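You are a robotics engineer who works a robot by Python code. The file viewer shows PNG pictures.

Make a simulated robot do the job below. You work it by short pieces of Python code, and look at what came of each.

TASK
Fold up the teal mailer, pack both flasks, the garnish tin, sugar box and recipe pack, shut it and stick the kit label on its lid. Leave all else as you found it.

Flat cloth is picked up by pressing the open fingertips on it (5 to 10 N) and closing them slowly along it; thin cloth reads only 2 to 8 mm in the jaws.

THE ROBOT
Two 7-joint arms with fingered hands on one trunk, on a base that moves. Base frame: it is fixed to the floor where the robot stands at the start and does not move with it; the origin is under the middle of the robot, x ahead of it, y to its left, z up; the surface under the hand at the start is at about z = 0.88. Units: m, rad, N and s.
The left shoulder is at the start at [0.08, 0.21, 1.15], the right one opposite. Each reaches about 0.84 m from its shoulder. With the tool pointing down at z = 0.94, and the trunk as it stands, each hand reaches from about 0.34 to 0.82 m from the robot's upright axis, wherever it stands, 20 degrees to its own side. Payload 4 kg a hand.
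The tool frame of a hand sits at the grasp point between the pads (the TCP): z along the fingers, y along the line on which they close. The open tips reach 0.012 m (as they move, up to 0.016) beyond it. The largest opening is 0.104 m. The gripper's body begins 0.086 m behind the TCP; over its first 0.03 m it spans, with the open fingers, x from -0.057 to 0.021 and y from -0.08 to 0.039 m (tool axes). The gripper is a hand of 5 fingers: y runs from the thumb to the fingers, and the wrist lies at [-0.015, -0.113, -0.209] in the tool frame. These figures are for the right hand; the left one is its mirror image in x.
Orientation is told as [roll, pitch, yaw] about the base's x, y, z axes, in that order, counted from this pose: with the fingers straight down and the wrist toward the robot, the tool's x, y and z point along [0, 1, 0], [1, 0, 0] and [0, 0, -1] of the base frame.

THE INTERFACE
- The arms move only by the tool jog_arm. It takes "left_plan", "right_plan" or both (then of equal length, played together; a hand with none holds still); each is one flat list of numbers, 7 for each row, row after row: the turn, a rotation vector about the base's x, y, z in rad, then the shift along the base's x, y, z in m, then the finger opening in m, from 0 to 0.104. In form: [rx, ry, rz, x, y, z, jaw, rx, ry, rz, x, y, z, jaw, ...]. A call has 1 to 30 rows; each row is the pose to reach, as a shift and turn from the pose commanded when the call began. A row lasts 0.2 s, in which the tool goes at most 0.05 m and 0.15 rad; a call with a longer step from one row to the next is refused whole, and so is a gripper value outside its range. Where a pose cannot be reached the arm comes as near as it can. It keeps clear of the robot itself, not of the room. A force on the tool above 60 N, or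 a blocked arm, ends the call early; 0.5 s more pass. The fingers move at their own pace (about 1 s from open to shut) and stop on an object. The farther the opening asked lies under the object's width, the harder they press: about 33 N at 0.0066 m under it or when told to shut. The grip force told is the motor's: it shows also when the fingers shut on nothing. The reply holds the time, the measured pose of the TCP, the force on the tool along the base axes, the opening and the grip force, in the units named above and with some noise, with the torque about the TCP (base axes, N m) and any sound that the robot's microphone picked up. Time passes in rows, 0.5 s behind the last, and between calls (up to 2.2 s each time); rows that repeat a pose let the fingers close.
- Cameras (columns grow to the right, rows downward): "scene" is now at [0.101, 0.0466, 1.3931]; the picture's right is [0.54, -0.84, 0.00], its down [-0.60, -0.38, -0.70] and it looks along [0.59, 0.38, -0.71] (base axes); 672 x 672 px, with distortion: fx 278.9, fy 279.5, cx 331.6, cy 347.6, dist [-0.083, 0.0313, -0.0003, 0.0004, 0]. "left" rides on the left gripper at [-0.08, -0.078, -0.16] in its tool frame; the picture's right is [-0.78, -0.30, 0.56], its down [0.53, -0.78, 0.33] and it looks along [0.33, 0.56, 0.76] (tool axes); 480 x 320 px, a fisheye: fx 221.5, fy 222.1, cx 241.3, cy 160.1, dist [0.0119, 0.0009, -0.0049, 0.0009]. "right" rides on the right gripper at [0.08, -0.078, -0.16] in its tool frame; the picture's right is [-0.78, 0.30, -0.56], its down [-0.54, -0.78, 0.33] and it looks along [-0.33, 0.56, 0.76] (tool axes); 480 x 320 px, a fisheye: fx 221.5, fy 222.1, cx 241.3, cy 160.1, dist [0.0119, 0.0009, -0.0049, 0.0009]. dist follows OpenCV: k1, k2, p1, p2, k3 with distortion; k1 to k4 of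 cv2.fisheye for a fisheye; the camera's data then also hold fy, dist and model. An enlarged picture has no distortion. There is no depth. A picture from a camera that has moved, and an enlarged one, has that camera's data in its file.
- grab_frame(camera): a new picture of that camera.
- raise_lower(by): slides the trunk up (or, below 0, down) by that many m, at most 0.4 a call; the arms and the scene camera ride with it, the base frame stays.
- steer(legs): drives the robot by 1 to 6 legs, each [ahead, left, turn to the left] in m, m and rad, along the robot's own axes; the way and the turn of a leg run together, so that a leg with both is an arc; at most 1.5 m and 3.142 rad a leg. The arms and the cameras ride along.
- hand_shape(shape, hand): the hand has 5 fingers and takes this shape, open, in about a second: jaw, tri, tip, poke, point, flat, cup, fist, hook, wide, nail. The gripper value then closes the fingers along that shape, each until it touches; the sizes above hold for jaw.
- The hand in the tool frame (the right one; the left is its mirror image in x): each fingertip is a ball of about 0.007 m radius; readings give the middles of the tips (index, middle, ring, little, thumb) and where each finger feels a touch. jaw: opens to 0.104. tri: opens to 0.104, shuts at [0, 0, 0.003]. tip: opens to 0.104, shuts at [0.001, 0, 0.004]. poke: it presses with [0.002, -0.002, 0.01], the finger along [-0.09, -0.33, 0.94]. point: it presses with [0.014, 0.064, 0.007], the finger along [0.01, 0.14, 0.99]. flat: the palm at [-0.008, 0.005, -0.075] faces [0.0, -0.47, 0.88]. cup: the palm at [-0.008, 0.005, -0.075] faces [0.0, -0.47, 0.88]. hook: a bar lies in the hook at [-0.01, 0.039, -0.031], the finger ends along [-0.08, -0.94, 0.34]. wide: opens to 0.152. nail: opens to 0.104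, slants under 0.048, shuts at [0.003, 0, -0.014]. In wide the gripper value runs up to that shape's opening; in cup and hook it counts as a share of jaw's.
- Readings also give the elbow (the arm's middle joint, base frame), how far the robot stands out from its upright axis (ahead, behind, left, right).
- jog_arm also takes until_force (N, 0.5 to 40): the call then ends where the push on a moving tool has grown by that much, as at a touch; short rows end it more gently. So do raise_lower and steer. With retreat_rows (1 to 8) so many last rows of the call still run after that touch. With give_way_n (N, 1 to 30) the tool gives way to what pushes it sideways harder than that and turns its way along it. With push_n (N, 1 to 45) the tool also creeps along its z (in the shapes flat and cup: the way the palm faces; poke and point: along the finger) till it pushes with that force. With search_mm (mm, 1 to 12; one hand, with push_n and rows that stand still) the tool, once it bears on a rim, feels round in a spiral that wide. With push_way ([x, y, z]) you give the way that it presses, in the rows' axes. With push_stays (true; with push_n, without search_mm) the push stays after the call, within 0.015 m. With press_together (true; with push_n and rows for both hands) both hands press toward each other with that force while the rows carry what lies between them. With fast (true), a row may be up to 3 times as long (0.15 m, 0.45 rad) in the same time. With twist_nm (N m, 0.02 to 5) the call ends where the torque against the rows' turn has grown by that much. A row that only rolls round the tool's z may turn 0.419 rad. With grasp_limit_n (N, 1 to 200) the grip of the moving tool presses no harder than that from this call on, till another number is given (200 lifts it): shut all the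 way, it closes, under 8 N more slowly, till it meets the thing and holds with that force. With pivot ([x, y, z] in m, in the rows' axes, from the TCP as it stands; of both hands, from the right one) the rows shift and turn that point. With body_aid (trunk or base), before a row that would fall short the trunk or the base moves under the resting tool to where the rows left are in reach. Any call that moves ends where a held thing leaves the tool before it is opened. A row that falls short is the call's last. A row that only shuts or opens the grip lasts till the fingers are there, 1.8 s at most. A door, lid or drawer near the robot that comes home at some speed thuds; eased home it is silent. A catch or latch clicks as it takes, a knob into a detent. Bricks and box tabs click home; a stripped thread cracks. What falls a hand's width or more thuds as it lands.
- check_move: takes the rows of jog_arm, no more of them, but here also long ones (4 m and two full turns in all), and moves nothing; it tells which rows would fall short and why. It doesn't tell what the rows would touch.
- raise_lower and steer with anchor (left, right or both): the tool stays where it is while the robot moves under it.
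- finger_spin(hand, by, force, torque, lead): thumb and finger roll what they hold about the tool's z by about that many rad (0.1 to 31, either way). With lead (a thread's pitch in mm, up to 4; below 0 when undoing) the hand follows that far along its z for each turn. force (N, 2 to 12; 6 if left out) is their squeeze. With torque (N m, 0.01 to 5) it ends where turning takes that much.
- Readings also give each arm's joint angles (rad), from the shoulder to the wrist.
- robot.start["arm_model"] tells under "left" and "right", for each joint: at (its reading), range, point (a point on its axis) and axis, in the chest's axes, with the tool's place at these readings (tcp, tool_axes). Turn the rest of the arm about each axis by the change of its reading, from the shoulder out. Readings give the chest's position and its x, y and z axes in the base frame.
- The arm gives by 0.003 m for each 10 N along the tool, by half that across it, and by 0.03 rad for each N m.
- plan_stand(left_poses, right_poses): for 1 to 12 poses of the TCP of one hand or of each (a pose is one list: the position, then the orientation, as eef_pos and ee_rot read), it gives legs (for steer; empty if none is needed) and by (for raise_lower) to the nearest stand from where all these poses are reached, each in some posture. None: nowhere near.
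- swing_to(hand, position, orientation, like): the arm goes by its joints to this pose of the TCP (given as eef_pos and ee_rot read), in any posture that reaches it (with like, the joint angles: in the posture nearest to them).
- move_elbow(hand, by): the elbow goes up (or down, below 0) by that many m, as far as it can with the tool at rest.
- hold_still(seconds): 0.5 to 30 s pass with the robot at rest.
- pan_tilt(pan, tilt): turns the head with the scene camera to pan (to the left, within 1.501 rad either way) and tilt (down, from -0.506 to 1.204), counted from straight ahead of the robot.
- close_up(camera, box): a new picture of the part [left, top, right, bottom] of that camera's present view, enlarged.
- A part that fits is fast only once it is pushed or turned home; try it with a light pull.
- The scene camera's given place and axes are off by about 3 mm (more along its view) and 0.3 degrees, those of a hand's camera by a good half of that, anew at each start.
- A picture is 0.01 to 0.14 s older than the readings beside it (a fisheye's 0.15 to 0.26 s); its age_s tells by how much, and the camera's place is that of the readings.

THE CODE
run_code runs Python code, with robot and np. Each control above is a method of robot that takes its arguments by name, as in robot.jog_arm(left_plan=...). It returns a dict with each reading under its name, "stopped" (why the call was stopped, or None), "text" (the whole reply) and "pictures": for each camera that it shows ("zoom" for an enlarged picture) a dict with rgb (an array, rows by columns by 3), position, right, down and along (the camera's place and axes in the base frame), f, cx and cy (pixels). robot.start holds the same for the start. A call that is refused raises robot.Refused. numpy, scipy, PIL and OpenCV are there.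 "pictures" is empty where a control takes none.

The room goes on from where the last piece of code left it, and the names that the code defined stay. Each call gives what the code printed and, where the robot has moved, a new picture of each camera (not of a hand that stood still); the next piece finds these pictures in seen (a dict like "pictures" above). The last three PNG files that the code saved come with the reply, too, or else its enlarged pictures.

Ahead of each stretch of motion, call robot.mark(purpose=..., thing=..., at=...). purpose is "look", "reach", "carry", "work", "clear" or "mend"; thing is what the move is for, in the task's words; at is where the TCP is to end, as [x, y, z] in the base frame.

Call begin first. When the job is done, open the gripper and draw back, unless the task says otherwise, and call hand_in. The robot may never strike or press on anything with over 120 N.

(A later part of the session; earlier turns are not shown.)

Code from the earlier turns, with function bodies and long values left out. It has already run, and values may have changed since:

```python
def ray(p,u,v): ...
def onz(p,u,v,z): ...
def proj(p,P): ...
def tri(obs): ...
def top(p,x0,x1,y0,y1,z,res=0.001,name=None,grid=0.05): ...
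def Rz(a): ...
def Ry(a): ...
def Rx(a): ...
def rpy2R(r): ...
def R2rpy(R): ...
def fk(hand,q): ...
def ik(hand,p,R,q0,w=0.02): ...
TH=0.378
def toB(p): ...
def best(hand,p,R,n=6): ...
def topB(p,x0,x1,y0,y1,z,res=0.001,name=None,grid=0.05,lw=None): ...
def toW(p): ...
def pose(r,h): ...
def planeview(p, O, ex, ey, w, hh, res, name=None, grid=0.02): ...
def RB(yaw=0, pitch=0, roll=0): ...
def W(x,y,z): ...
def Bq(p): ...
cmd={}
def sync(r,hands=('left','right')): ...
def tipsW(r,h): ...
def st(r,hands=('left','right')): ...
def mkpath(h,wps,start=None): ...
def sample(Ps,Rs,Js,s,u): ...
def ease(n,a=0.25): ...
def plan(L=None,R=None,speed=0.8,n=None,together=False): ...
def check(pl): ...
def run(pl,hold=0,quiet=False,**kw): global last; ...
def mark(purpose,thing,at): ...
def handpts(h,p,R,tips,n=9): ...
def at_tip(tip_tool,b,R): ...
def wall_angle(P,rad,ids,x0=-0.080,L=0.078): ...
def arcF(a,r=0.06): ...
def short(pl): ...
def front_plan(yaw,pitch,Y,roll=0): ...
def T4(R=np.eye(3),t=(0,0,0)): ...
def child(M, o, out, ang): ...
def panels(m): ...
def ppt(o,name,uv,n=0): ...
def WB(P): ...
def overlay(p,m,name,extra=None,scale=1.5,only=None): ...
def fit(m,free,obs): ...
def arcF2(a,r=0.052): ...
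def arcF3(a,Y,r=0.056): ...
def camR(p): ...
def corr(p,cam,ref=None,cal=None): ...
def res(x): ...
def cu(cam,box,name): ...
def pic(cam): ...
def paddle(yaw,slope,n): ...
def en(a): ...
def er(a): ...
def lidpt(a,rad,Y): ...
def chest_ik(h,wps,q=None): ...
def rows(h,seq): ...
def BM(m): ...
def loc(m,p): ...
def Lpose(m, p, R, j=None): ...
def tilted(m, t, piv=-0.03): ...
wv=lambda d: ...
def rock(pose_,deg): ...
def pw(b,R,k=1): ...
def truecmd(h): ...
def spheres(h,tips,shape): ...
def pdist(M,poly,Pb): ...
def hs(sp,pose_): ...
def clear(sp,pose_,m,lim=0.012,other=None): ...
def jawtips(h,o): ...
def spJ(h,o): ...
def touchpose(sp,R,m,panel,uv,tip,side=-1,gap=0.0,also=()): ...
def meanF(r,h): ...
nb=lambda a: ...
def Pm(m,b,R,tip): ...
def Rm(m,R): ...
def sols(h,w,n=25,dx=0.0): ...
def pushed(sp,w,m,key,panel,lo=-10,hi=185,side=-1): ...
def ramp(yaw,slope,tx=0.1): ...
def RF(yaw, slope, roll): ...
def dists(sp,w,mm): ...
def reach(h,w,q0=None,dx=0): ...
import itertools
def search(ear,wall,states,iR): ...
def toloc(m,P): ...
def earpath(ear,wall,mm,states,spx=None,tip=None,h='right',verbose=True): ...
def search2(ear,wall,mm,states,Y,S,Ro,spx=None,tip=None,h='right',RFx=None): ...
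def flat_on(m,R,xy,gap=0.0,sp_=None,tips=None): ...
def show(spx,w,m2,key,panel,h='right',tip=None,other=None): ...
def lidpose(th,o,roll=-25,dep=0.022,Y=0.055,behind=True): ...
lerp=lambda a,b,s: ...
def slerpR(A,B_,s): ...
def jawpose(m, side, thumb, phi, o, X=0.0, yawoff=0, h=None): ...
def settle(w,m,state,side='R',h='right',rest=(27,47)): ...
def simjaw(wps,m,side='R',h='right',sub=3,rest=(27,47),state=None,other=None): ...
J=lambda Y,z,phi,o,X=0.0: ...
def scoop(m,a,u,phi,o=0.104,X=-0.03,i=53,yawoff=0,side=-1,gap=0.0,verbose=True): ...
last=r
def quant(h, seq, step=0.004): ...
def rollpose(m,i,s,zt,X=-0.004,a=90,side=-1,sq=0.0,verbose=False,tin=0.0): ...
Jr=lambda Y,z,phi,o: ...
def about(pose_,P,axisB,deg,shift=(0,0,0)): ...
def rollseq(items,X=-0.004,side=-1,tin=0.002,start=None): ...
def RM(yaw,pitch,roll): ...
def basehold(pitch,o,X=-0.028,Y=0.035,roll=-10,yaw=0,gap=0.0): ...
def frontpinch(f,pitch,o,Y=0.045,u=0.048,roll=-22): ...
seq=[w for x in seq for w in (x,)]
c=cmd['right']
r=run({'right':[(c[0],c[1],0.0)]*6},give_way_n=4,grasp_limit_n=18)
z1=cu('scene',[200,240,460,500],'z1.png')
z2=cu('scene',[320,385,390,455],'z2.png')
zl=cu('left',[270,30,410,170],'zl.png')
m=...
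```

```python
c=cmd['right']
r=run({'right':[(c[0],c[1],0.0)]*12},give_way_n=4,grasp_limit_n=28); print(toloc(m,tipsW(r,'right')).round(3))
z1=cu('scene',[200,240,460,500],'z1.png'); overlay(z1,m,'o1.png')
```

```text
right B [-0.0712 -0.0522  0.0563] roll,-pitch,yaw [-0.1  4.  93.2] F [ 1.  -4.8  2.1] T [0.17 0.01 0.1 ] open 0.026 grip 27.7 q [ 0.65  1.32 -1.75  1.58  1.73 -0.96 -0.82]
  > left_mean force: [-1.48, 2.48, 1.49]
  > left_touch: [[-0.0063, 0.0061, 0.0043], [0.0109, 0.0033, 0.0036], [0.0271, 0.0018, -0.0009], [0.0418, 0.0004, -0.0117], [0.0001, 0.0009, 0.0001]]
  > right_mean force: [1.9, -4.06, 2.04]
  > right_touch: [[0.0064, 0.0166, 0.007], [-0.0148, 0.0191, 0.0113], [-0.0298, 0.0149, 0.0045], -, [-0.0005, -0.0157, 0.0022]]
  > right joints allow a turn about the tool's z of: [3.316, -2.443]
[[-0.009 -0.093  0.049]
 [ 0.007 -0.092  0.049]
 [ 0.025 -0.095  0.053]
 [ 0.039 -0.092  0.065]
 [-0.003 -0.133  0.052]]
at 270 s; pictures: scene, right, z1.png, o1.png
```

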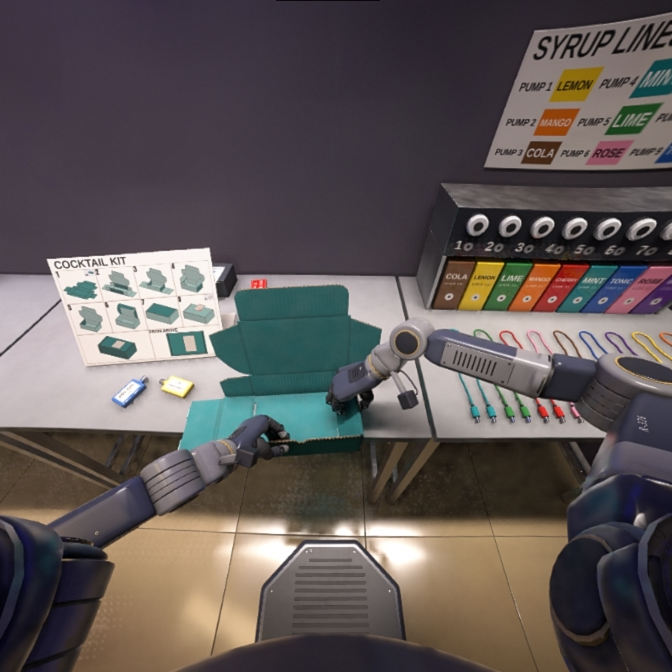

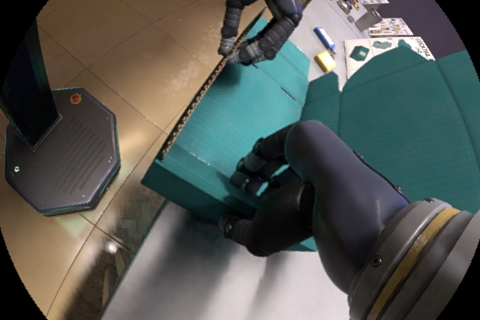

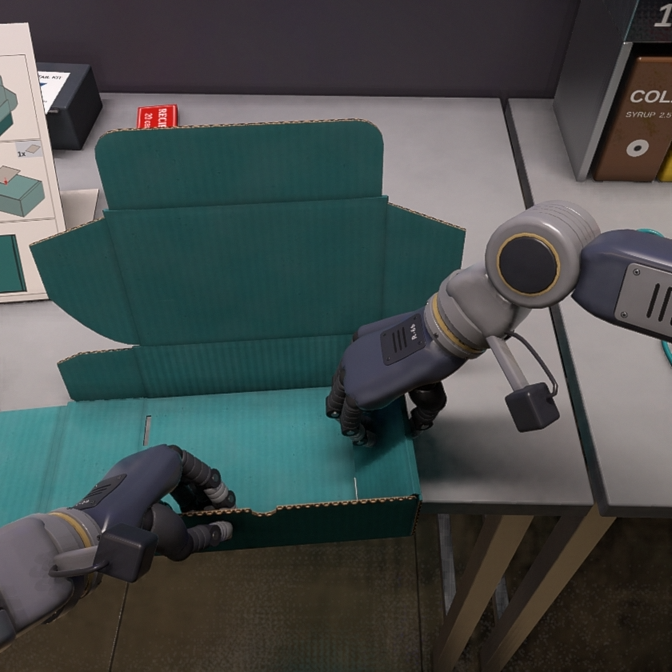

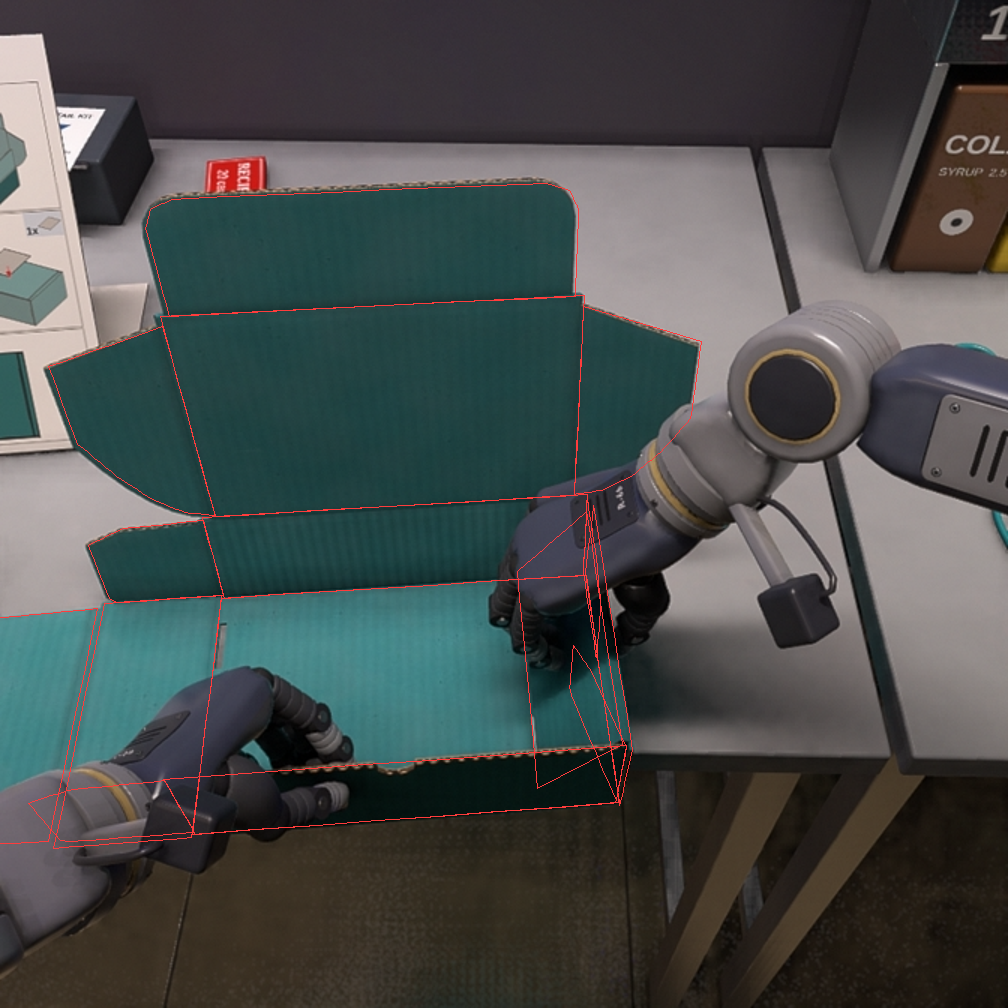

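```python
def pump(o=0.046,dy=0.007,lim=20,h='right',side=-1):
    c=cmd[h]; ey=wv(BM(m)[:3,:3]@np.array([0,-side,0.0]))
    seq=[(c[0]+ey*dy*0.5,c[1],0.036),(c[0]+ey*dy,c[1],o),(c[0]+ey*dy,c[1],o),(c[0]+ey*dy,c[1],0.0),(c[0]+ey*dy*0.6,c[1],0.0),(c[0]+ey*dy*0.2,c[1],0.0),(c[0]-ey*0.001,c[1],0.0),(c[0]-ey*0.001,c[1],0.0)]
    return run({h:seq},grasp_limit_n=lim)
sync(last,('right',)); truecmd('right')
r=pump(); print(toloc(m,tipsW(r,'right')).round(3))
z1=cu('scene',[200,240,460,500],'z1.png'); overlay(z1,m,'o1.png')
```

```text
right commanded [-0.0729 -0.0517  0.0564] was [-0.0712 -0.0522  0.0563]
right B [-0.0716 -0.055   0.0546] roll,-pitch,yaw [-0.1  4.3 92.9] F [ 2.6 -5.   0.9] T [0.03 0.02 0.05] open 0.0219 grip 20.3 q [ 0.65  1.32 -1.75  1.58  1.72 -0.97 -0.82]
  > left_touch: [[-0.0061, 0.0035, 0.0042], [0.011, 0.003, 0.0026], [0.0267, 0.0007, -0.001], -, [-0.0001, 0.0018, -0.0004]]
  > right_touch: [[0.0051, 0.0105, 0.0058], [-0.0115, 0.0106, 0.0052], [-0.0282, 0.0115, 0.003], -, [-0.0009, -0.0097, 0.0014]]
  > right joints allow a turn about the tool's z of: [3.316, -2.443]
[[-0.009 -0.1    0.047]
 [ 0.007 -0.1    0.048]
 [ 0.024 -0.1    0.05 ]
 [ 0.038 -0.098  0.062]
 [-0.004 -0.13   0.051]]
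at 272 s; pictures: scene, right, z1.png, o1.png
```

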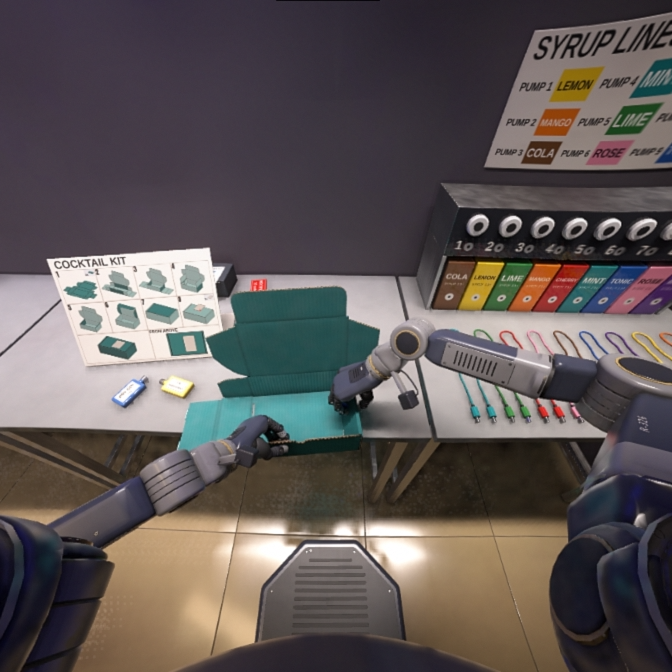

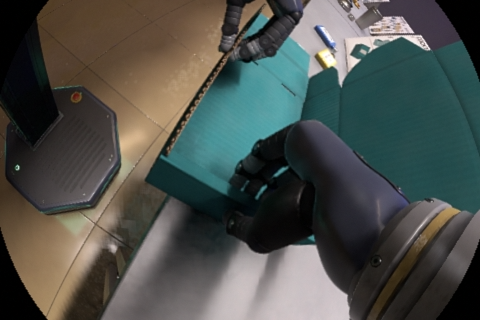

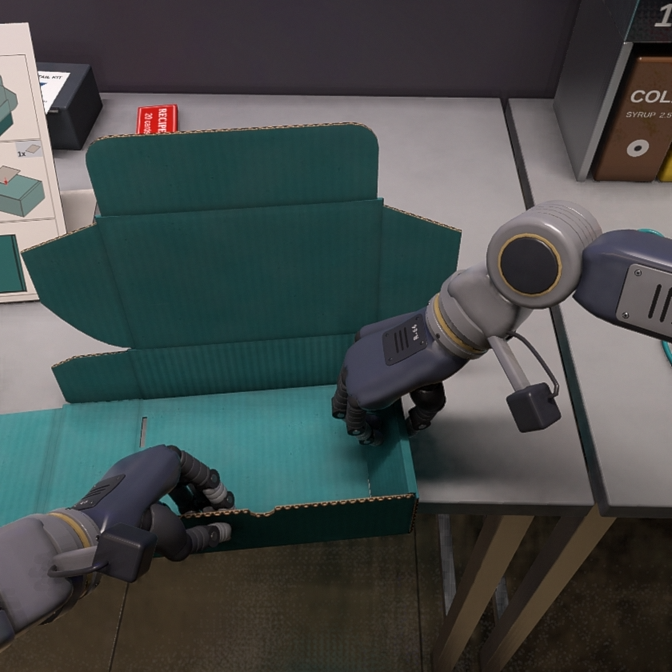

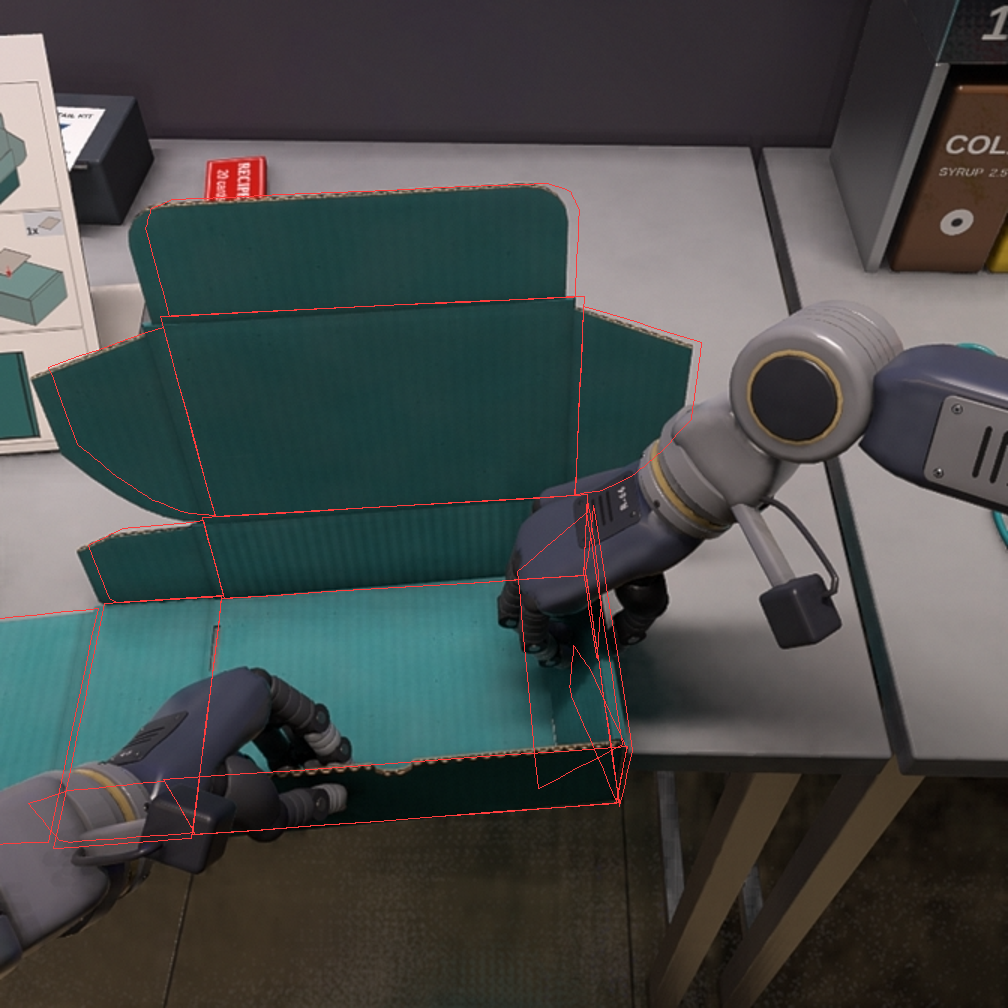

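```python
m=fit(m,['x','y','yaw','b'],[(z1,'eBL',3,(53,367)),(z1,'lid',1,(95,216)),(z1,'lid',2,(383,198)),(z1,'wL',5,(22,251)),(z1,'eBL',1,(67,403)),(z1,'wR',5,(461,230)),(z1,'f',1,(411,496)),(z1,'f',0,(406,534))])
c=cmd['right']; ey=wv(BM(m)[:3,:3]@np.array([0,1,0.0])); dz=np.array([0,0,-1.0]); print(toloc(m,c[0]))
Rv=slerpR(c[1],RM(90,0,0),1.0)
seq=[(c[0]+ey*0.001,c[1],0.032),(c[0]+ey*0.003+dz*0.002,Rv,0.040),(c[0]+ey*0.003+dz*0.005,Rv,0.040),(c[0]+ey*0.002+dz*0.006,Rv,0.0),(c[0]-ey*0.001+dz*0.007,Rv,0.0),(c[0]-ey*0.004+dz*0.008,Rv,0.0),(c[0]-ey*0.006+dz*0.008,Rv,0.0),(c[0]-ey*0.006+dz*0.008,Rv,0.0)]
r=run({'right':seq},grasp_limit_n=20); st(r,('left',)); print(toloc(m,tipsW(r,'right')).round(3))
z1=cu('scene',[200,240,460,500],'z1.png'); overlay(z1,m,'o1.png'); zl=cu('left',[270,30,410,170],'zl.png')
```

```text
{'x': -0.0754, 'y': 0.066, 'yaw': 4.5501, 'b': 82.0459} res [-2.  -0.2  1.4  0.2 -1.6  1.8 -0.2 -0.9  3.5  0.8 -0.8 -0.5  0.8 -0.1 -0.9 -0.2]
[[-0.0068 -0.1185  0.0534]]
right B [-0.0706 -0.0612  0.0476] roll,-pitch,yaw [ 0.1  0.6 94.4] F [ 1.6 -4.   0.7] T [ 0.04 -0.01  0.01] open 0.021 grip 20.3 q [ 0.71  1.25 -1.74  1.55  1.76 -0.98 -0.95]
  > left_touch: [[-0.0067, 0.0037, 0.0043], [0.0116, 0.003, 0.0033], [0.0272, 0.0014, -0.0006], -, [-0.0002, 0.0014, 0.001]]
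  > right_touch: [[0.0047, 0.0094, 0.0031], [-0.0109, 0.0106, 0.0033], [-0.0275, 0.0097, 0.002], -, [-0.0002, -0.0051, 0.0003]]
  > right joints allow a turn about the tool's z of: [3.316, -2.443]
left B [-0.1595  0.0929  0.056 ] roll,-pitch,yaw [-32.7  -0.9   0.3] F [-1.4  3.2  3. ] T [ 0.01 -0.05  0.09] open 0.0045 grip 32.6 q [ 1.64  0.98 -2.34  2.26  0.27 -0.69  1.31]
  > left_touch: [[-0.0067, 0.0037, 0.0043], [0.0116, 0.003, 0.0033], [0.0272, 0.0014, -0.0006], -, [-0.0002, 0.0014, 0.001]]
  > right_touch: [[0.0047, 0.0094, 0.0031], [-0.0109, 0.0106, 0.0033], [-0.0275, 0.0097, 0.002], -, [-0.0002, -0.0051, 0.0003]]
  > right joints allow a turn about the tool's z of: [3.316, -2.443]
[[-0.011 -0.112  0.042]
 [ 0.006 -0.112  0.042]
 [ 0.021 -0.111  0.043]
 [ 0.037 -0.11   0.057]
 [-0.005 -0.137  0.044]]
at 275 s; pictures: scene, right, z1.png, o1.png, zl.png
```

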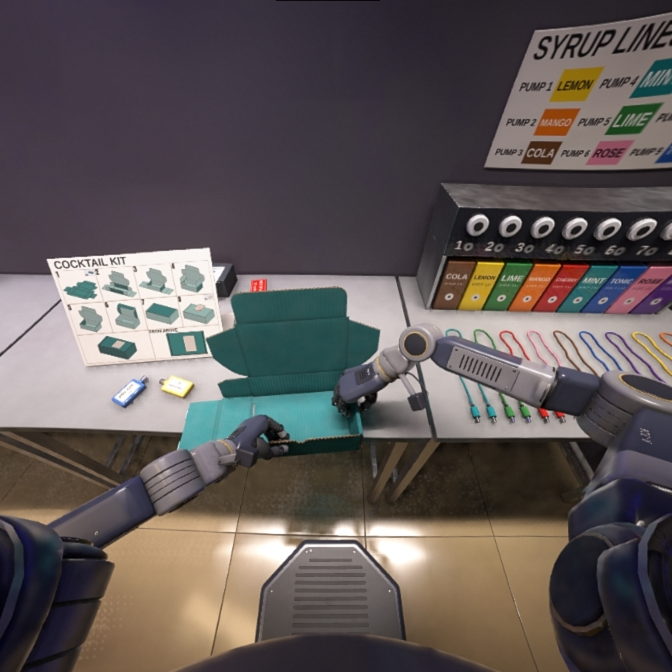

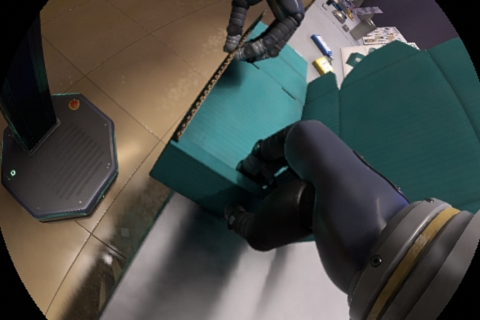

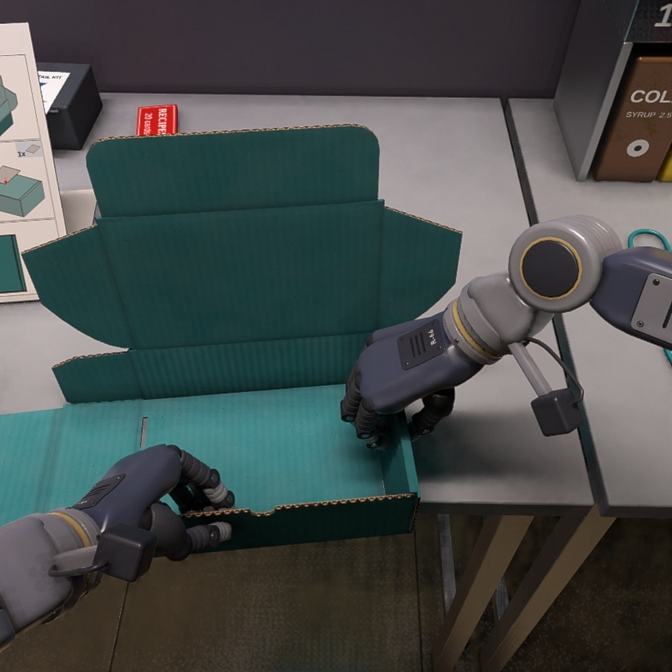

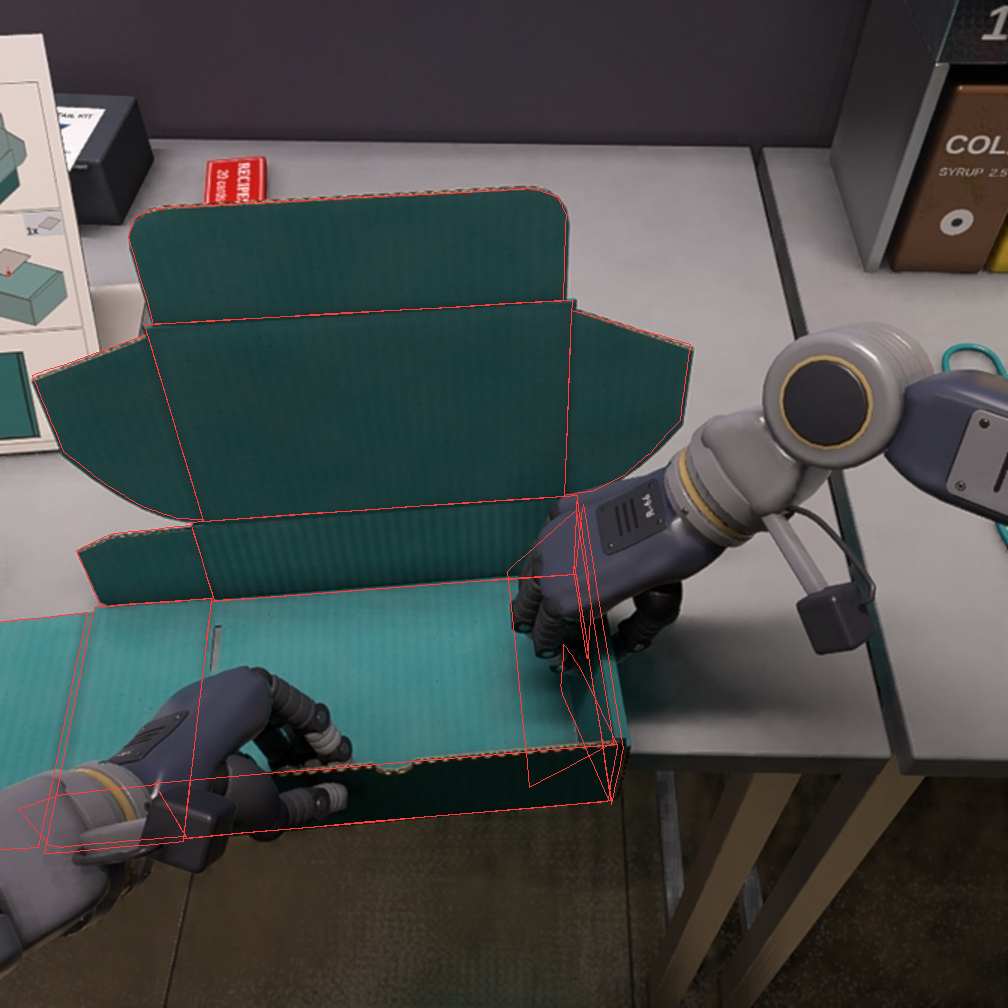

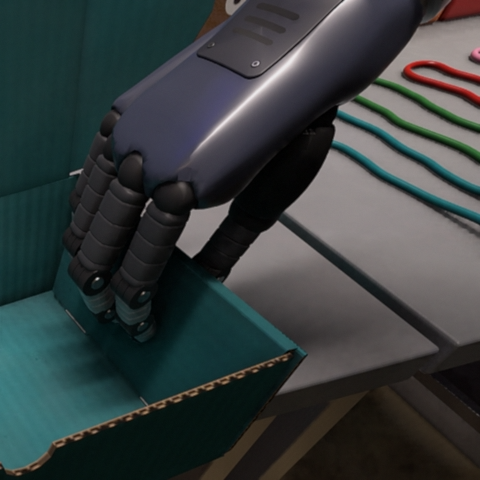

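```python
c=cmd['right']
seq=[(c[0]-ey*0.001,c[1],0.0)]+[(c[0]-ey*0.002,c[1],0.0)]*4
r=run({'right':seq},grasp_limit_n=35); print(toloc(m,tipsW(r,'right')).round(3))
z1=cu('scene',[200,240,460,500],'z1.png'); z2=cu('scene',[320,385,390,455],'z2.png'); zl=cu('left',[280,60,390,170],'zl.png')
```

```text
right B [-0.0704 -0.0622  0.0471] roll,-pitch,yaw [ 0.1  0.6 94.3] F [ 2.3 -2.2  0.4] T [-0.01 -0.02  0.  ] open 0.01 grip 32.7 q [ 0.71  1.25 -1.73  1.56  1.77 -0.98 -0.96]
  > left_mean force: [-3.08, 2.71, 2.47]
  > left_touch: [[-0.0061, 0.0046, 0.0042], [0.0105, 0.0028, 0.0025], [0.0276, 0.0016, -0.0012], -, [-0.0001, 0.0003, 0.0001]]
  > right_mean force: [3.63, -2.55, -0.07]
  > right_touch: [[0.0108, 0.0059, 0.0031], [-0.0103, 0.006, 0.0021], [-0.0282, 0.0059, -0.0013], [-0.0416, 0.0059, -0.0115], [0.0023, -0.0028, 0.001]]
  > right joints allow a turn about the tool's z of: [3.316, -2.443]
[[-0.016 -0.118  0.041]
 [ 0.005 -0.116  0.042]
 [ 0.023 -0.118  0.045]
 [ 0.037 -0.116  0.056]
 [-0.008 -0.136  0.043]]
at 276 s; pictures: scene, right, z1.png, z2.png, zl.png
```

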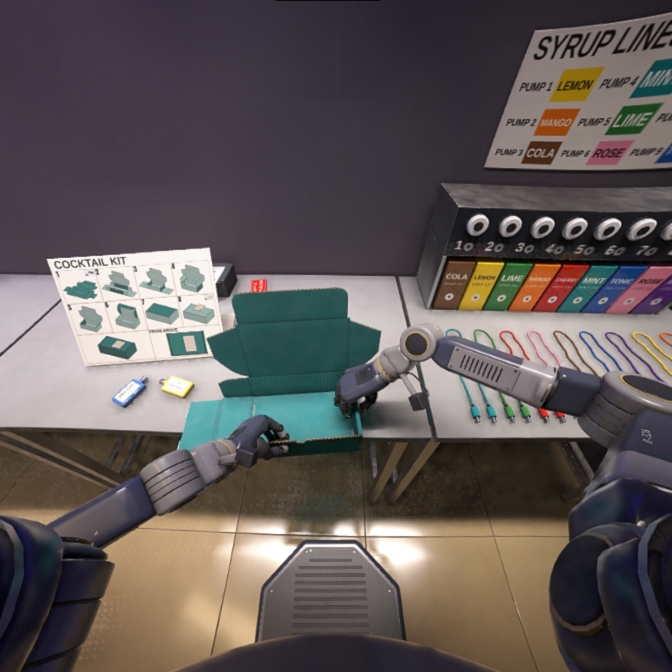

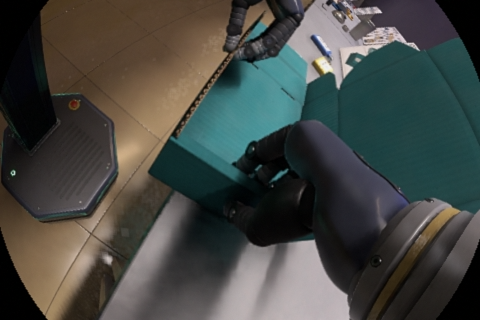

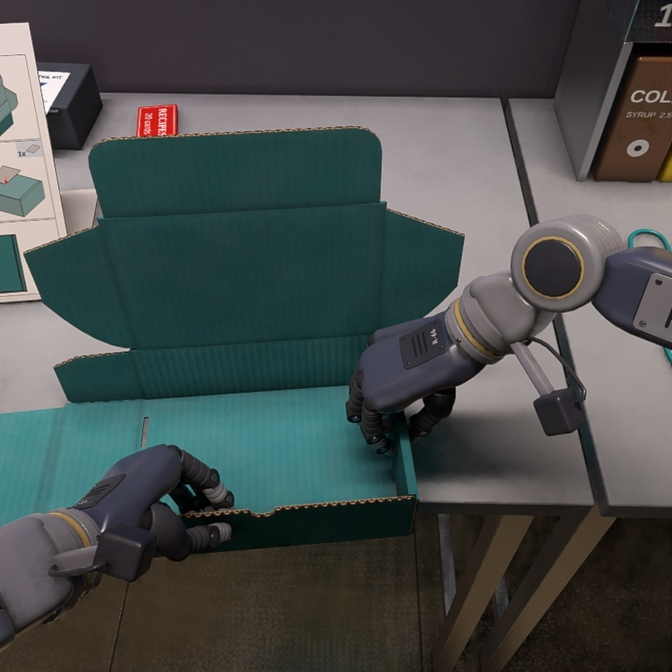

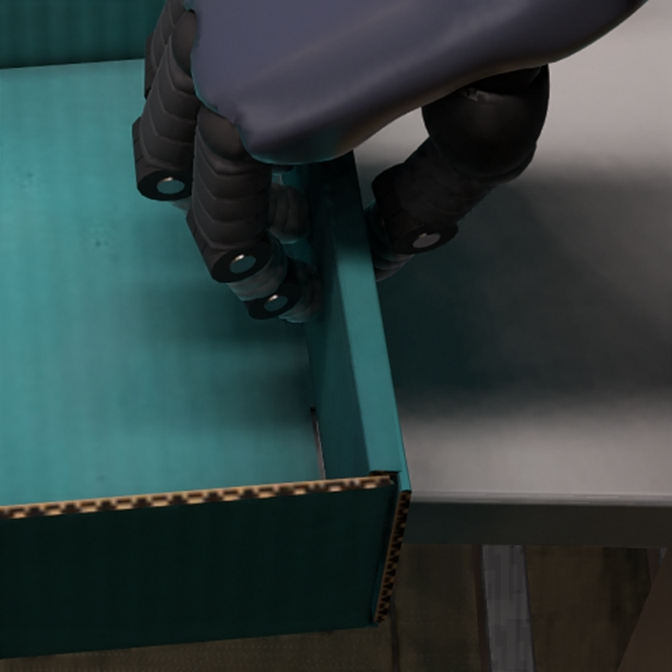

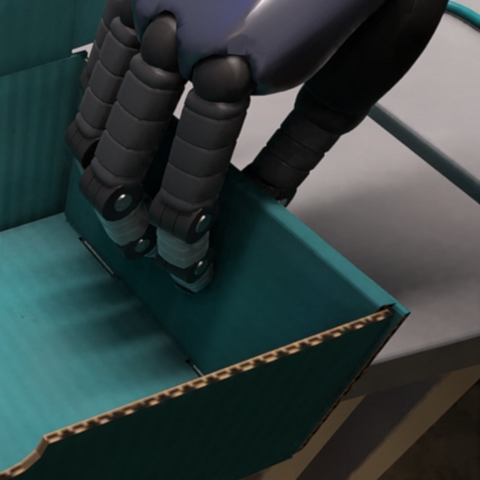

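```python
print(r['text']); print([k for k in r.keys()])
zl=cu('left',[290,105,340,155],'zl.png'); z3=cu('scene',[338,405,368,435],'z3.png')
```

```text
time_s: 276.2
left_eef_pos: [0.4195, 0.3403, 0.9362]
left_ee_rot: [-0.57, -0.014, 0.381]
left_contact_force: [-3.9, 3.1, 2.6]
left_mean force: [-3.08, 2.71, 2.47]
left_wrist_torque: [-0.02, -0.02, 0.07]
left_opening: 0.005
left_grasp_force: 32.9
left_shape: jaw
left_fingertips: [[-0.0067, 0.0072, 0.0028], [0.0099, 0.0078, 0.003], [0.0271, 0.0075, -0.0012], [0.0421, 0.0062, -0.0116], [-0.0001, -0.0045, -0.0005]]
left_touch: [[-0.0061, 0.0046, 0.0042], [0.0105, 0.0028, 0.0025], [0.0276, 0.0016, -0.0012], -, [-0.0001, 0.0003, 0.0001]]
left_joint angles: [1.635, 0.984, -2.342, 2.26, 0.267, -0.691, 1.314]
left_elbow: [0.0131, 0.578, 1.1157]
right_eef_pos: [0.5599, 0.2291, 0.9271]
right_ee_rot: [0.001, 0.01, 2.024]
right_contact_force: [2.9, -1.2, 0.4]
right_mean force: [3.63, -2.55, -0.07]
right_wrist_torque: [0.0, -0.02, 0.0]
right_opening: 0.01
right_grasp_force: 32.7
right_shape: jaw
right_fingertips: [[0.0107, 0.01, 0.0028], [-0.0103, 0.0119, 0.0024], [-0.0283, 0.0105, -0.0009], [-0.0424, 0.0122, -0.0124], [0.0023, -0.0082, 0.0009]]
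right_touch: [[0.0108, 0.0059, 0.0031], [-0.0103, 0.006, 0.0021], [-0.0282, 0.0059, -0.0013], [-0.0416, 0.0059, -0.0115], [0.0023, -0.0028, 0.001]]
right_joint angles: [0.71, 1.251, -1.733, 1.555, 1.766, -0.984, -0.956]
right_elbow: [0.5481, -0.1541, 1.1811]
right joints allow a turn about the tool's z of: [3.316, -2.443]
trunk travel left (down, up): [-0.646, 0.194]
robot x, y, heading: [0.1378, 0.1277, 0.367]
stands out: [0.509, 0.27, 0.541, 0.478]
chest position: [0.1375, 0.1281, 1.2716]
chest axes: [[0.9327, 0.3606, -0.0018], [-0.3606, 0.9327, -0.0004], [0.0016, 0.001, 1.0]]
head pan, tilt: [0.0, 0.848]
['stopped', 'text', 'time_s', 'left_eef_pos', 'left_ee_rot', 'left_contact_force', 'left_mean force', 'left_wrist_torque', 'left_opening', 'left_grasp_force', 'left_shape', 'left_fingertips', 'left_touch', 'left_joint angles', 'left_elbow', 'right_eef_pos', 'right_ee_rot', 'right_contact_force', 'right_mean force', 'right_wrist_torque', 'right_opening', 'right_grasp_force', 'right_shape', 'right_fingertips', 'right_touch', 'right_joint angles', 'right_elbow', "right joints allow a turn about the tool's z of", 'trunk travel left (down, up)', 'robot x, y, heading', 'stands out', 'chest position', 'chest axes', 'head pan, tilt', 'pictures']
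at 276 s; pictures: zl.png, z3.png
```

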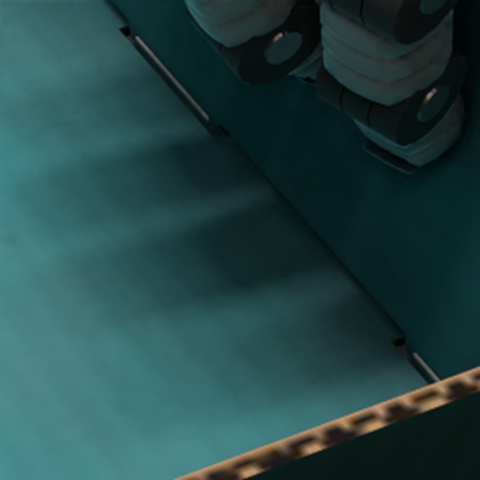

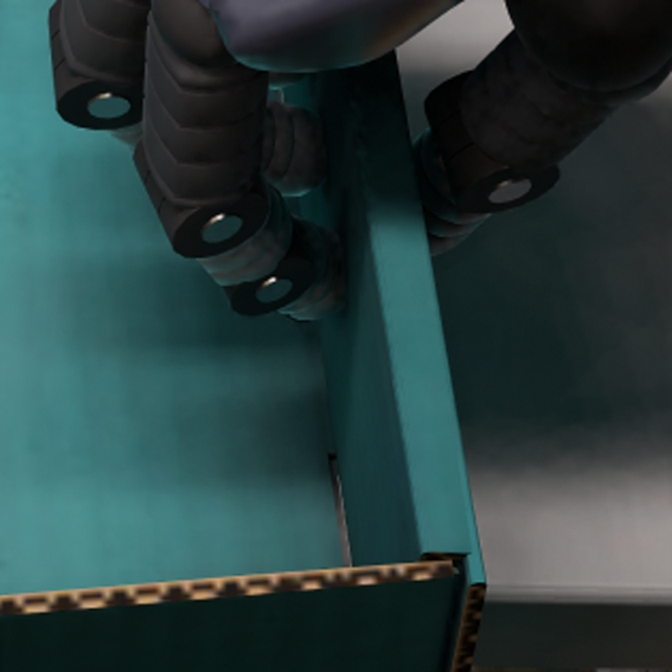

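```python
c=cmd['right']
r=run({'right':[(c[0],c[1],0.022),(c[0],c[1],0.034),(c[0],c[1],0.034)]}); print(toloc(m,tipsW(r,'right')).round(3))
z1=cu('scene',[200,240,460,500],'z1.png'); z2=cu('scene',[320,385,390,455],'z2.png'); zl=cu('left',[280,60,390,170],'zl.png')
```

```text
right B [-0.0731 -0.0607  0.0488] roll,-pitch,yaw [ 0.2  0.3 94.5] F [-0.2 -0.   0.3] T [ 0.01 -0.01  0.01] open 0.0328 grip 0.0 q [ 0.71  1.25 -1.73  1.56  1.76 -0.98 -0.95]
  > left_mean force: [-0.82, 1.44, 1.92]
  > left_touch: [[-0.006, 0.0043, 0.003], [0.0103, 0.0036, 0.003], [0.027, 0.0007, -0.0019], -, [0.0002, -0.0001, 0.0004]]
  > right_mean force: [0.62, -0.33, 0.13]
  > right joints allow a turn about the tool's z of: [3.316, -2.443]
  > heard: click, click
[[-0.014 -0.102  0.042]
 [ 0.003 -0.103  0.042]
 [ 0.02  -0.103  0.045]
 [ 0.034 -0.099  0.058]
 [-0.007 -0.152  0.044]]
at 279 s; pictures: scene, right, z1.png, z2.png, zl.png
```

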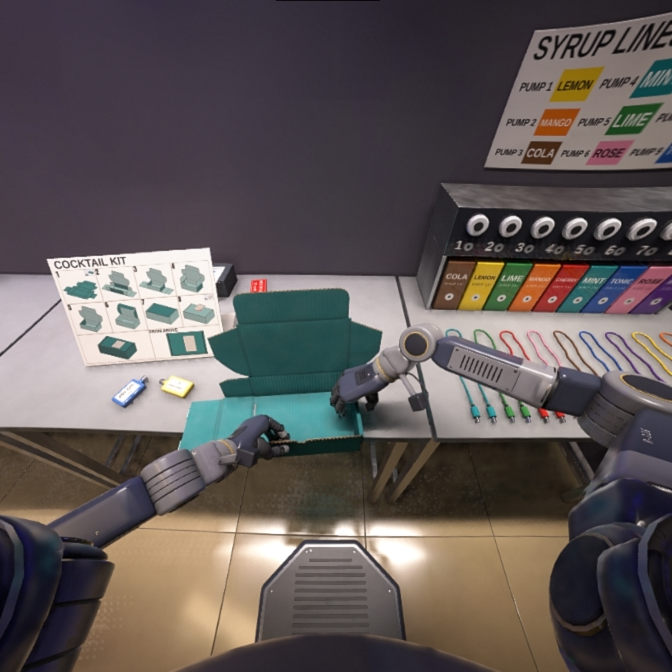

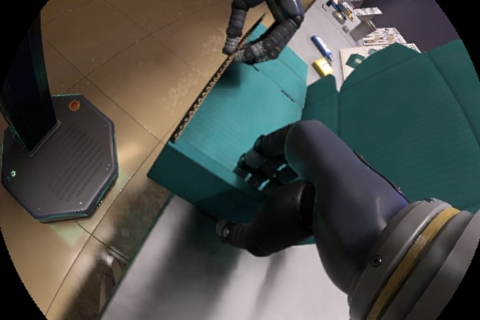

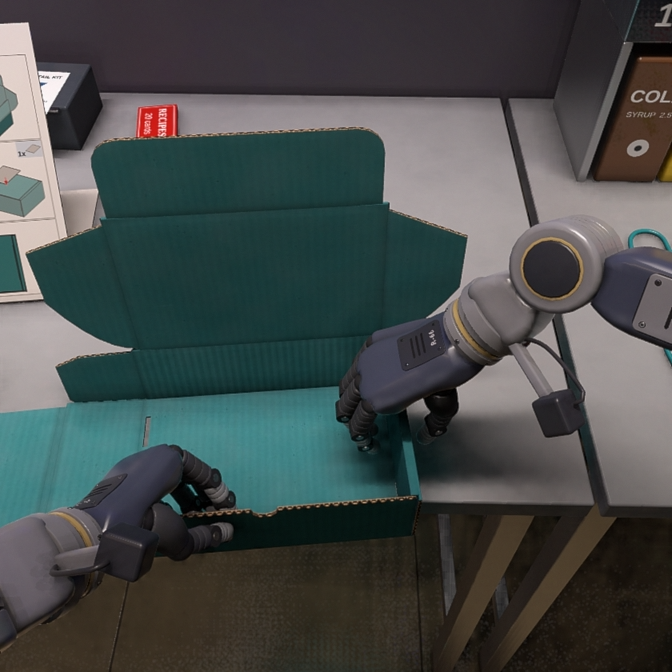

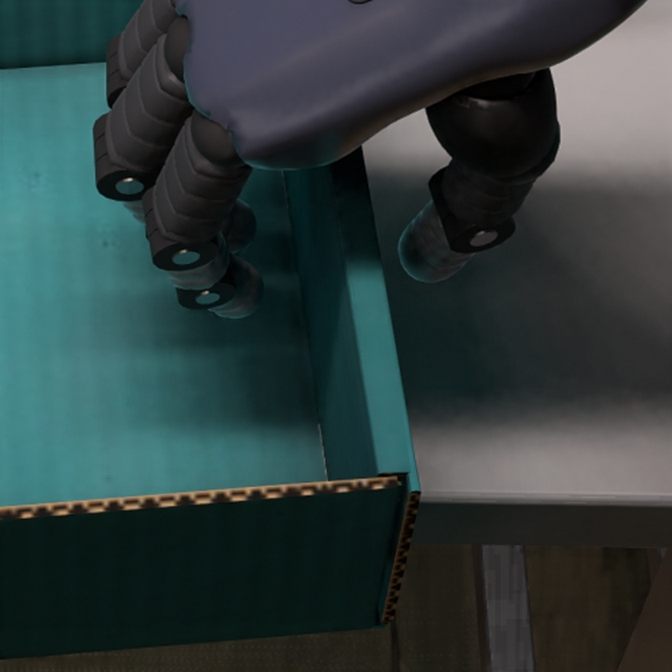

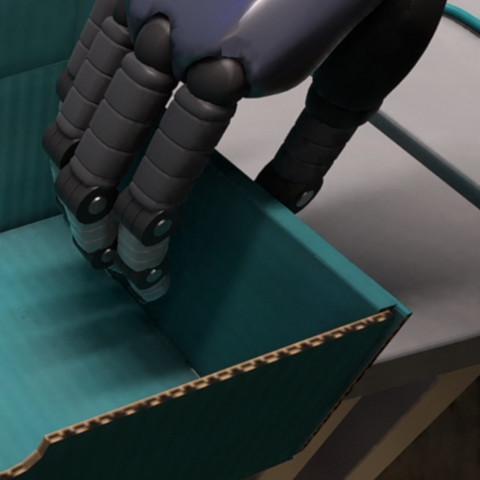

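```python
m.update(sR=90,iR=180,eFR=90,eBR=90)
m=fit(m,['x','y','yaw','b','f'],[(z1,'eBL',3,(56,366)),(z1,'lid',1,(101,218)),(z1,'lid',2,(389,203)),(z1,'wL',5,(27,251)),(z1,'eBL',1,(70,402)),(z1,'wR',5,(467,236)),(z2,'f',1,(398,480)),(z2,'f',0,(381,622))])
Rh=RM(90,0,0)
for roll in (-10,10):
    R_=RM(90,0,roll); print(roll,(Rz(-TH)@R_@jawtips('right',0.104).T).T.round(3)[:,2])
def basepress(X,Yf,roll,pitch=0,gap=0.001):
    R=RM(90,pitch,roll); t=jawtips('right',0.104); p=WB(loc(m,[X,Yf,0.02]))-R@t[0]; z=toloc(m,p+t@R.T)[:,2].min()
    return (p+np.array([0,0,0.007+gap-z]),R,0.104)
spR104=spJ('right',0.104)
for roll in (-9,9):
    w=basepress(0.0,0.018,roll); print(roll,toloc(m,w[0]+jawtips('right',0.104)@w[1].T).round(3).tolist(),clear(spR104,w[:2],m,0.02),reach('right',w)[0])
```

```text
{'x': -0.0755, 'y': 0.0614, 'yaw': 4.3026, 'b': 83.0936, 'f': 91.0759} res [ 0.1  1.   0.9  1.1 -0.6  0.4 -0.   1.3  5.4  1.2  0.3 -2.9  4.2 -0.7 -6.   0.8]
-10 [-0.004 -0.002  0.005  0.026 -0.002]
10 [-0.002 -0.006 -0.005  0.011 -0.002]
-9 [[0.0, 0.018, 0.008], [0.017, 0.018, 0.01], [0.033, 0.019, 0.016], [0.045, 0.016, 0.037], [0.006, -0.101, 0.01]] base:idxT 1 eFR:thT 19 eBR:thT 18 sR:thT 19 iR:thT 11 TABLE:idxT 4 True
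9 [[0.0, 0.018, 0.012], [0.017, 0.018, 0.008], [0.034, 0.019, 0.009], [0.052, 0.016, 0.026], [0.006, -0.101, 0.012]] base:midT 1 b:lit 17 eFR:thT 19 eBR:thT 18 sR:thT 20 iR:thT 11 lid:wrist 9 tuck:wrist 17 wR:wrist -6 TABLE:midT 4 True
at 279 s; pictures: none, as the robot has not moved
```

```python
Rhold=basepress(-0.002,0.018,-8)
spL0=spJ('left',0.0); tipL=np.array([0.005,0.0,0.003])
oth=(spR104,Rhold[:2])
def handsd(spx,w,other):
    Pb=hs(spx,w); Q=hs(*other); return (np.linalg.norm(Pb[:,None]-Q[None],axis=-1)-spx[1][:,None]-other[0][1][None]).min()
def earsearch(ear,mm,e,u,v,Ys,Ps,Rs,top=6):
    sg=np.sign(panels(m)[ear][1][3][1]); res=[]
    for yaw,pitch,roll in itertools.product(Ys,Ps,Rs):
        R=RM(yaw,pitch,roll); m2=dict(mm,**{ear:e}); w=touchpose(spL0,R,m2,ear,(u,sg*v),tipL); d=dists(spL0,w,m2)
        k=min((k for k in d if k!=ear),key=lambda k:d[k][0]); uv=np.abs(d[ear][2]); hd=handsd(spL0,w,oth)
        sc=abs(uv[0]-0.058)*30+max(0,uv[1]-0.06)*15+60*max(0,0.012-d[k][0])+60*max(0,0.02-hd)
        res.append((sc,(yaw,pitch,roll),d[ear][1],uv.round(3),k,d[k][0],hd,w))
    res.sort(key=lambda t:t[0]); print(ear,e)
    for t in res[:top]: print('  %.2f'%t[0],t[1:5],'%.0f hands %.0f'%(t[5]*1000,t[6]*1000),reach('left',t[7])[0])
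mm=dict(m,f=90,b=88)
for e in (10,60,110,152): earsearch('eFL',mm,e,0.055,0.05,(0,-30,-60,-90),(-15,10,35),(-30,0,20),4)
mm=dict(m,f=88,b=88,eFL=78)
for e in (10,60,110,152): earsearch('eBL',mm,e,0.055,0.05,(0,-30,-60,-90,-120),(-15,10,35),(-30,0,20),4)
```

```text
eFL 10
  0.05 ((-90, 35, 20), 'ringT', array([0.058, 0.063]), 'sL') 42 hands 173 True
  0.23 ((-90, 35, -30), 'lit', array([0.058, 0.075]), 'f') 44 hands 172 True
  0.24 ((-90, 35, 0), 'litT', array([0.062, 0.068]), 'f') 50 hands 176 True
  0.28 ((-60, 10, 20), 'ring', array([0.056, 0.074]), 'f') 26 hands 157 True
eFL 60
  0.08 ((0, 10, -30), 'idxT', array([0.055, 0.056]), 'sL') 36 hands 135 True
  0.15 ((-30, 10, -30), 'idx', array([0.057, 0.068]), 'sL') 36 hands 136 True
  0.16 ((0, 35, -30), 'idxT', array([0.053, 0.058]), 'sL') 40 hands 135 False
  0.22 ((-60, 35, 0), 'mid', array([0.061, 0.069]), 'f') 37 hands 135 True
eFL 110
  0.04 ((-30, 10, -30), 'idxT', array([0.059, 0.056]), 'sL') 36 hands 85 True
  0.05 ((-30, 35, -30), 'idxT', array([0.056, 0.058]), 'f') 36 hands 87 True
  0.09 ((-30, -15, -30), 'idxT', array([0.061, 0.053]), 'wL') 31 hands 81 True
  0.11 ((-30, 35, 0), 'idx', array([0.058, 0.067]), 'f') 13 hands 86 True
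eFL 152
  0.01 ((-60, 35, -30), 'idxT', array([0.058, 0.058]), 'f') 28 hands 57 True
  0.08 ((0, -15, -30), 'thT', array([0.055, 0.054]), 'f') 24 hands 54 True
  0.10 ((-60, 10, -30), 'idxT', array([0.061, 0.056]), 'f') 28 hands 43 True
  0.15 ((-90, 35, -30), 'idxT', array([0.053, 0.058]), 'wL') 19 hands 42 True
eBL 10
  0.05 ((-30, -15, -30), 'thT', array([0.056, 0.054]), 'wL') 23 hands 149 True
  0.09 ((-120, 35, -30), 'idxT', array([0.059, 0.057]), 'wL') 11 hands 144 False
  0.13 ((-90, 35, -30), 'idxT', array([0.054, 0.057]), 'wL') 18 hands 155 False
  0.18 ((0, -15, -30), 'th', array([0.06 , 0.068]), 'wL') 22 hands 153 True
eBL 60
  0.06 ((0, 10, -30), 'thT', array([0.06 , 0.051]), 'wL') 19 hands 130 True
  0.10 ((0, -15, -30), 'thT', array([0.059, 0.054]), 'wL') 11 hands 129 True
  0.11 ((-60, 35, -30), 'idxT', array([0.058, 0.058]), 'wL') 10 hands 132 True
  0.14 ((-60, 35, 0), 'idx', array([0.057, 0.067]), 'wL') 15 hands 132 True
eBL 110
  0.30 ((0, 10, -30), 'idxT', array([0.053, 0.056]), 'eFL') 10 hands 85 True
  0.32 ((0, 35, 20), 'idx', array([0.056, 0.077]), 'eFL') 12 hands 72 True
  0.47 ((0, -15, -30), 'idxT', array([0.051, 0.053]), 'wL') 8 hands 87 True
  0.54 ((-30, 35, -30), 'idxT', array([0.061, 0.058]), 'eFL') 5 hands 81 True
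eBL 152
  0.11 ((0, 35, 0), 'idxT', array([0.062, 0.053]), 'f') 27 hands 46 True
  0.18 ((0, 10, 0), 'idx', array([0.059, 0.071]), 'lid') 13 hands 51 True
  0.19 ((-60, -15, 20), 'ring', array([0.058, 0.072]), 'lid') 18 hands 23 True
  0.22 ((-30, 35, 20), 'idxT', array([0.065, 0.05 ]), 'f') 21 hands 42 True
at 279 s; pictures: none, as the robot has not moved
```

```python
mm=dict(m,f=90,b=86)
def J0(w): return (w[0],w[1],0.0)
feL=earpath('eFL','f',mm,[(88,0,0.052,0.042,RM(-48,18,-22),0.012),(91,28,0.052,0.045,RM(-42,16,-28),0),(90,65,0.055,0.048,RM(-34,14,-32),0),(88,110,0.055,0.048,RM(-32,16,-32),0),(86,135,0.055,0.048,RM(-38,20,-32),0),(84,158,0.053,0.048,RM(-48,26,-32),0)],spL0,tipL,'left')
mm2=dict(m,f=85,eFL=80)
beL=earpath('eBL','b',mm2,[(83,0,0.058,0.045,RM(-15,-8,-38),0.012),(91,28,0.058,0.046,RM(-10,-3,-36),0),(90,65,0.056,0.048,RM(-2,8,-32),0),(86,105,0.052,0.05,RM(2,16,-24),0),(83,135,0.055,0.05,RM(2,24,-14),0),(83,158,0.055,0.05,RM(0,28,-8),0)],spL0,tipL,'left')
print([round(handsd(spL0,w,oth),3) for w in feL+beL])
up=np.array([0,0,1.0]); cL=cmd['left']; cR_=cmd['right']
wpR=[(cR_[0]+up*0.03,cR_[1],0.04),(cR_[0]+up*0.058+ey*0.012,cR_[1],0.06),(Rhold[0]+up*0.095-ey*0.02,slerpR(cR_[1],Rhold[1],0.7),0.104),(Rhold[0]+up*0.05,Rhold[1],0.104),Rhold]
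plR=plan(R=wpR,speed=0.7); print(short(plR)); print([clear(spJ('right',w[2]),w[:2],m,0.008,(spJ('left',0.004),pose(last,'left'))) for w in plR['right']])
```

```text
88 0 [[-0.15   0.178  0.04 ]] lit on eFL at u=0.078 v=0.069 (s=0.068) | eFL:lit 12 True
91 28 [[-0.088  0.189  0.045]] ring on eFL at u=0.079 v=0.065 (s=0.036) | eFL:ring -0 True
90 65 [[-0.04   0.167  0.048]] idx on eFL at u=0.057 v=0.066 (s=0.020) | eFL:idx -0 True
88 110 [[-0.024  0.126  0.05 ]] idxT on eFL at u=0.058 v=0.055 (s=0.020) | eFL:idxT -0 True
86 135 [[-0.033  0.1    0.052]] idxT on eFL at u=0.061 v=0.055 (s=0.018) | eFL:idxT -0 True
84 158 [[-0.051  0.083  0.051]] idxT on eFL at u=0.061 v=0.056 (s=0.017) | f:thenar 18 eFL:idxT -0 True
83 0 [[0.12  0.184 0.041]] th on eBL at u=0.071 v=-0.067 (s=0.034) | eBL:th 12 True
91 28 [[0.069 0.185 0.046]] thT on eBL at u=0.060 v=-0.050 (s=0.018) | eBL:thT -0 True
90 65 [[0.037 0.165 0.048]] thT on eBL at u=0.062 v=-0.050 (s=0.017) | eBL:thT -0 wL:idx 20 True
86 105 [[0.029 0.132 0.054]] idxT on eBL at u=0.049 v=-0.056 (s=0.021) | eFL:th 10 eBL:idxT -0 True
83 135 [[0.034 0.101 0.056]] idxT on eBL at u=0.059 v=-0.055 (s=0.021) | eBL:idxT -0 True
83 158 [[0.049 0.082 0.054]] idxT on eBL at u=0.063 v=-0.054 (s=0.019) | b:mid 22 eBL:idxT -0 lid:mid 19 True
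[np.float64(0.184), np.float64(0.165), np.float64(0.131), np.float64(0.087), np.float64(0.067), np.float64(0.06), np.float64(0.163), np.float64(0.149), np.float64(0.125), np.float64(0.092), np.float64(0.064), np.float64(0.046)]
9 rows: every row is in reach
['', '', '', '', '', '', '', '', 'base:idxT 1 TABLE:idxT 4']
at 279 s; pictures: scene
```

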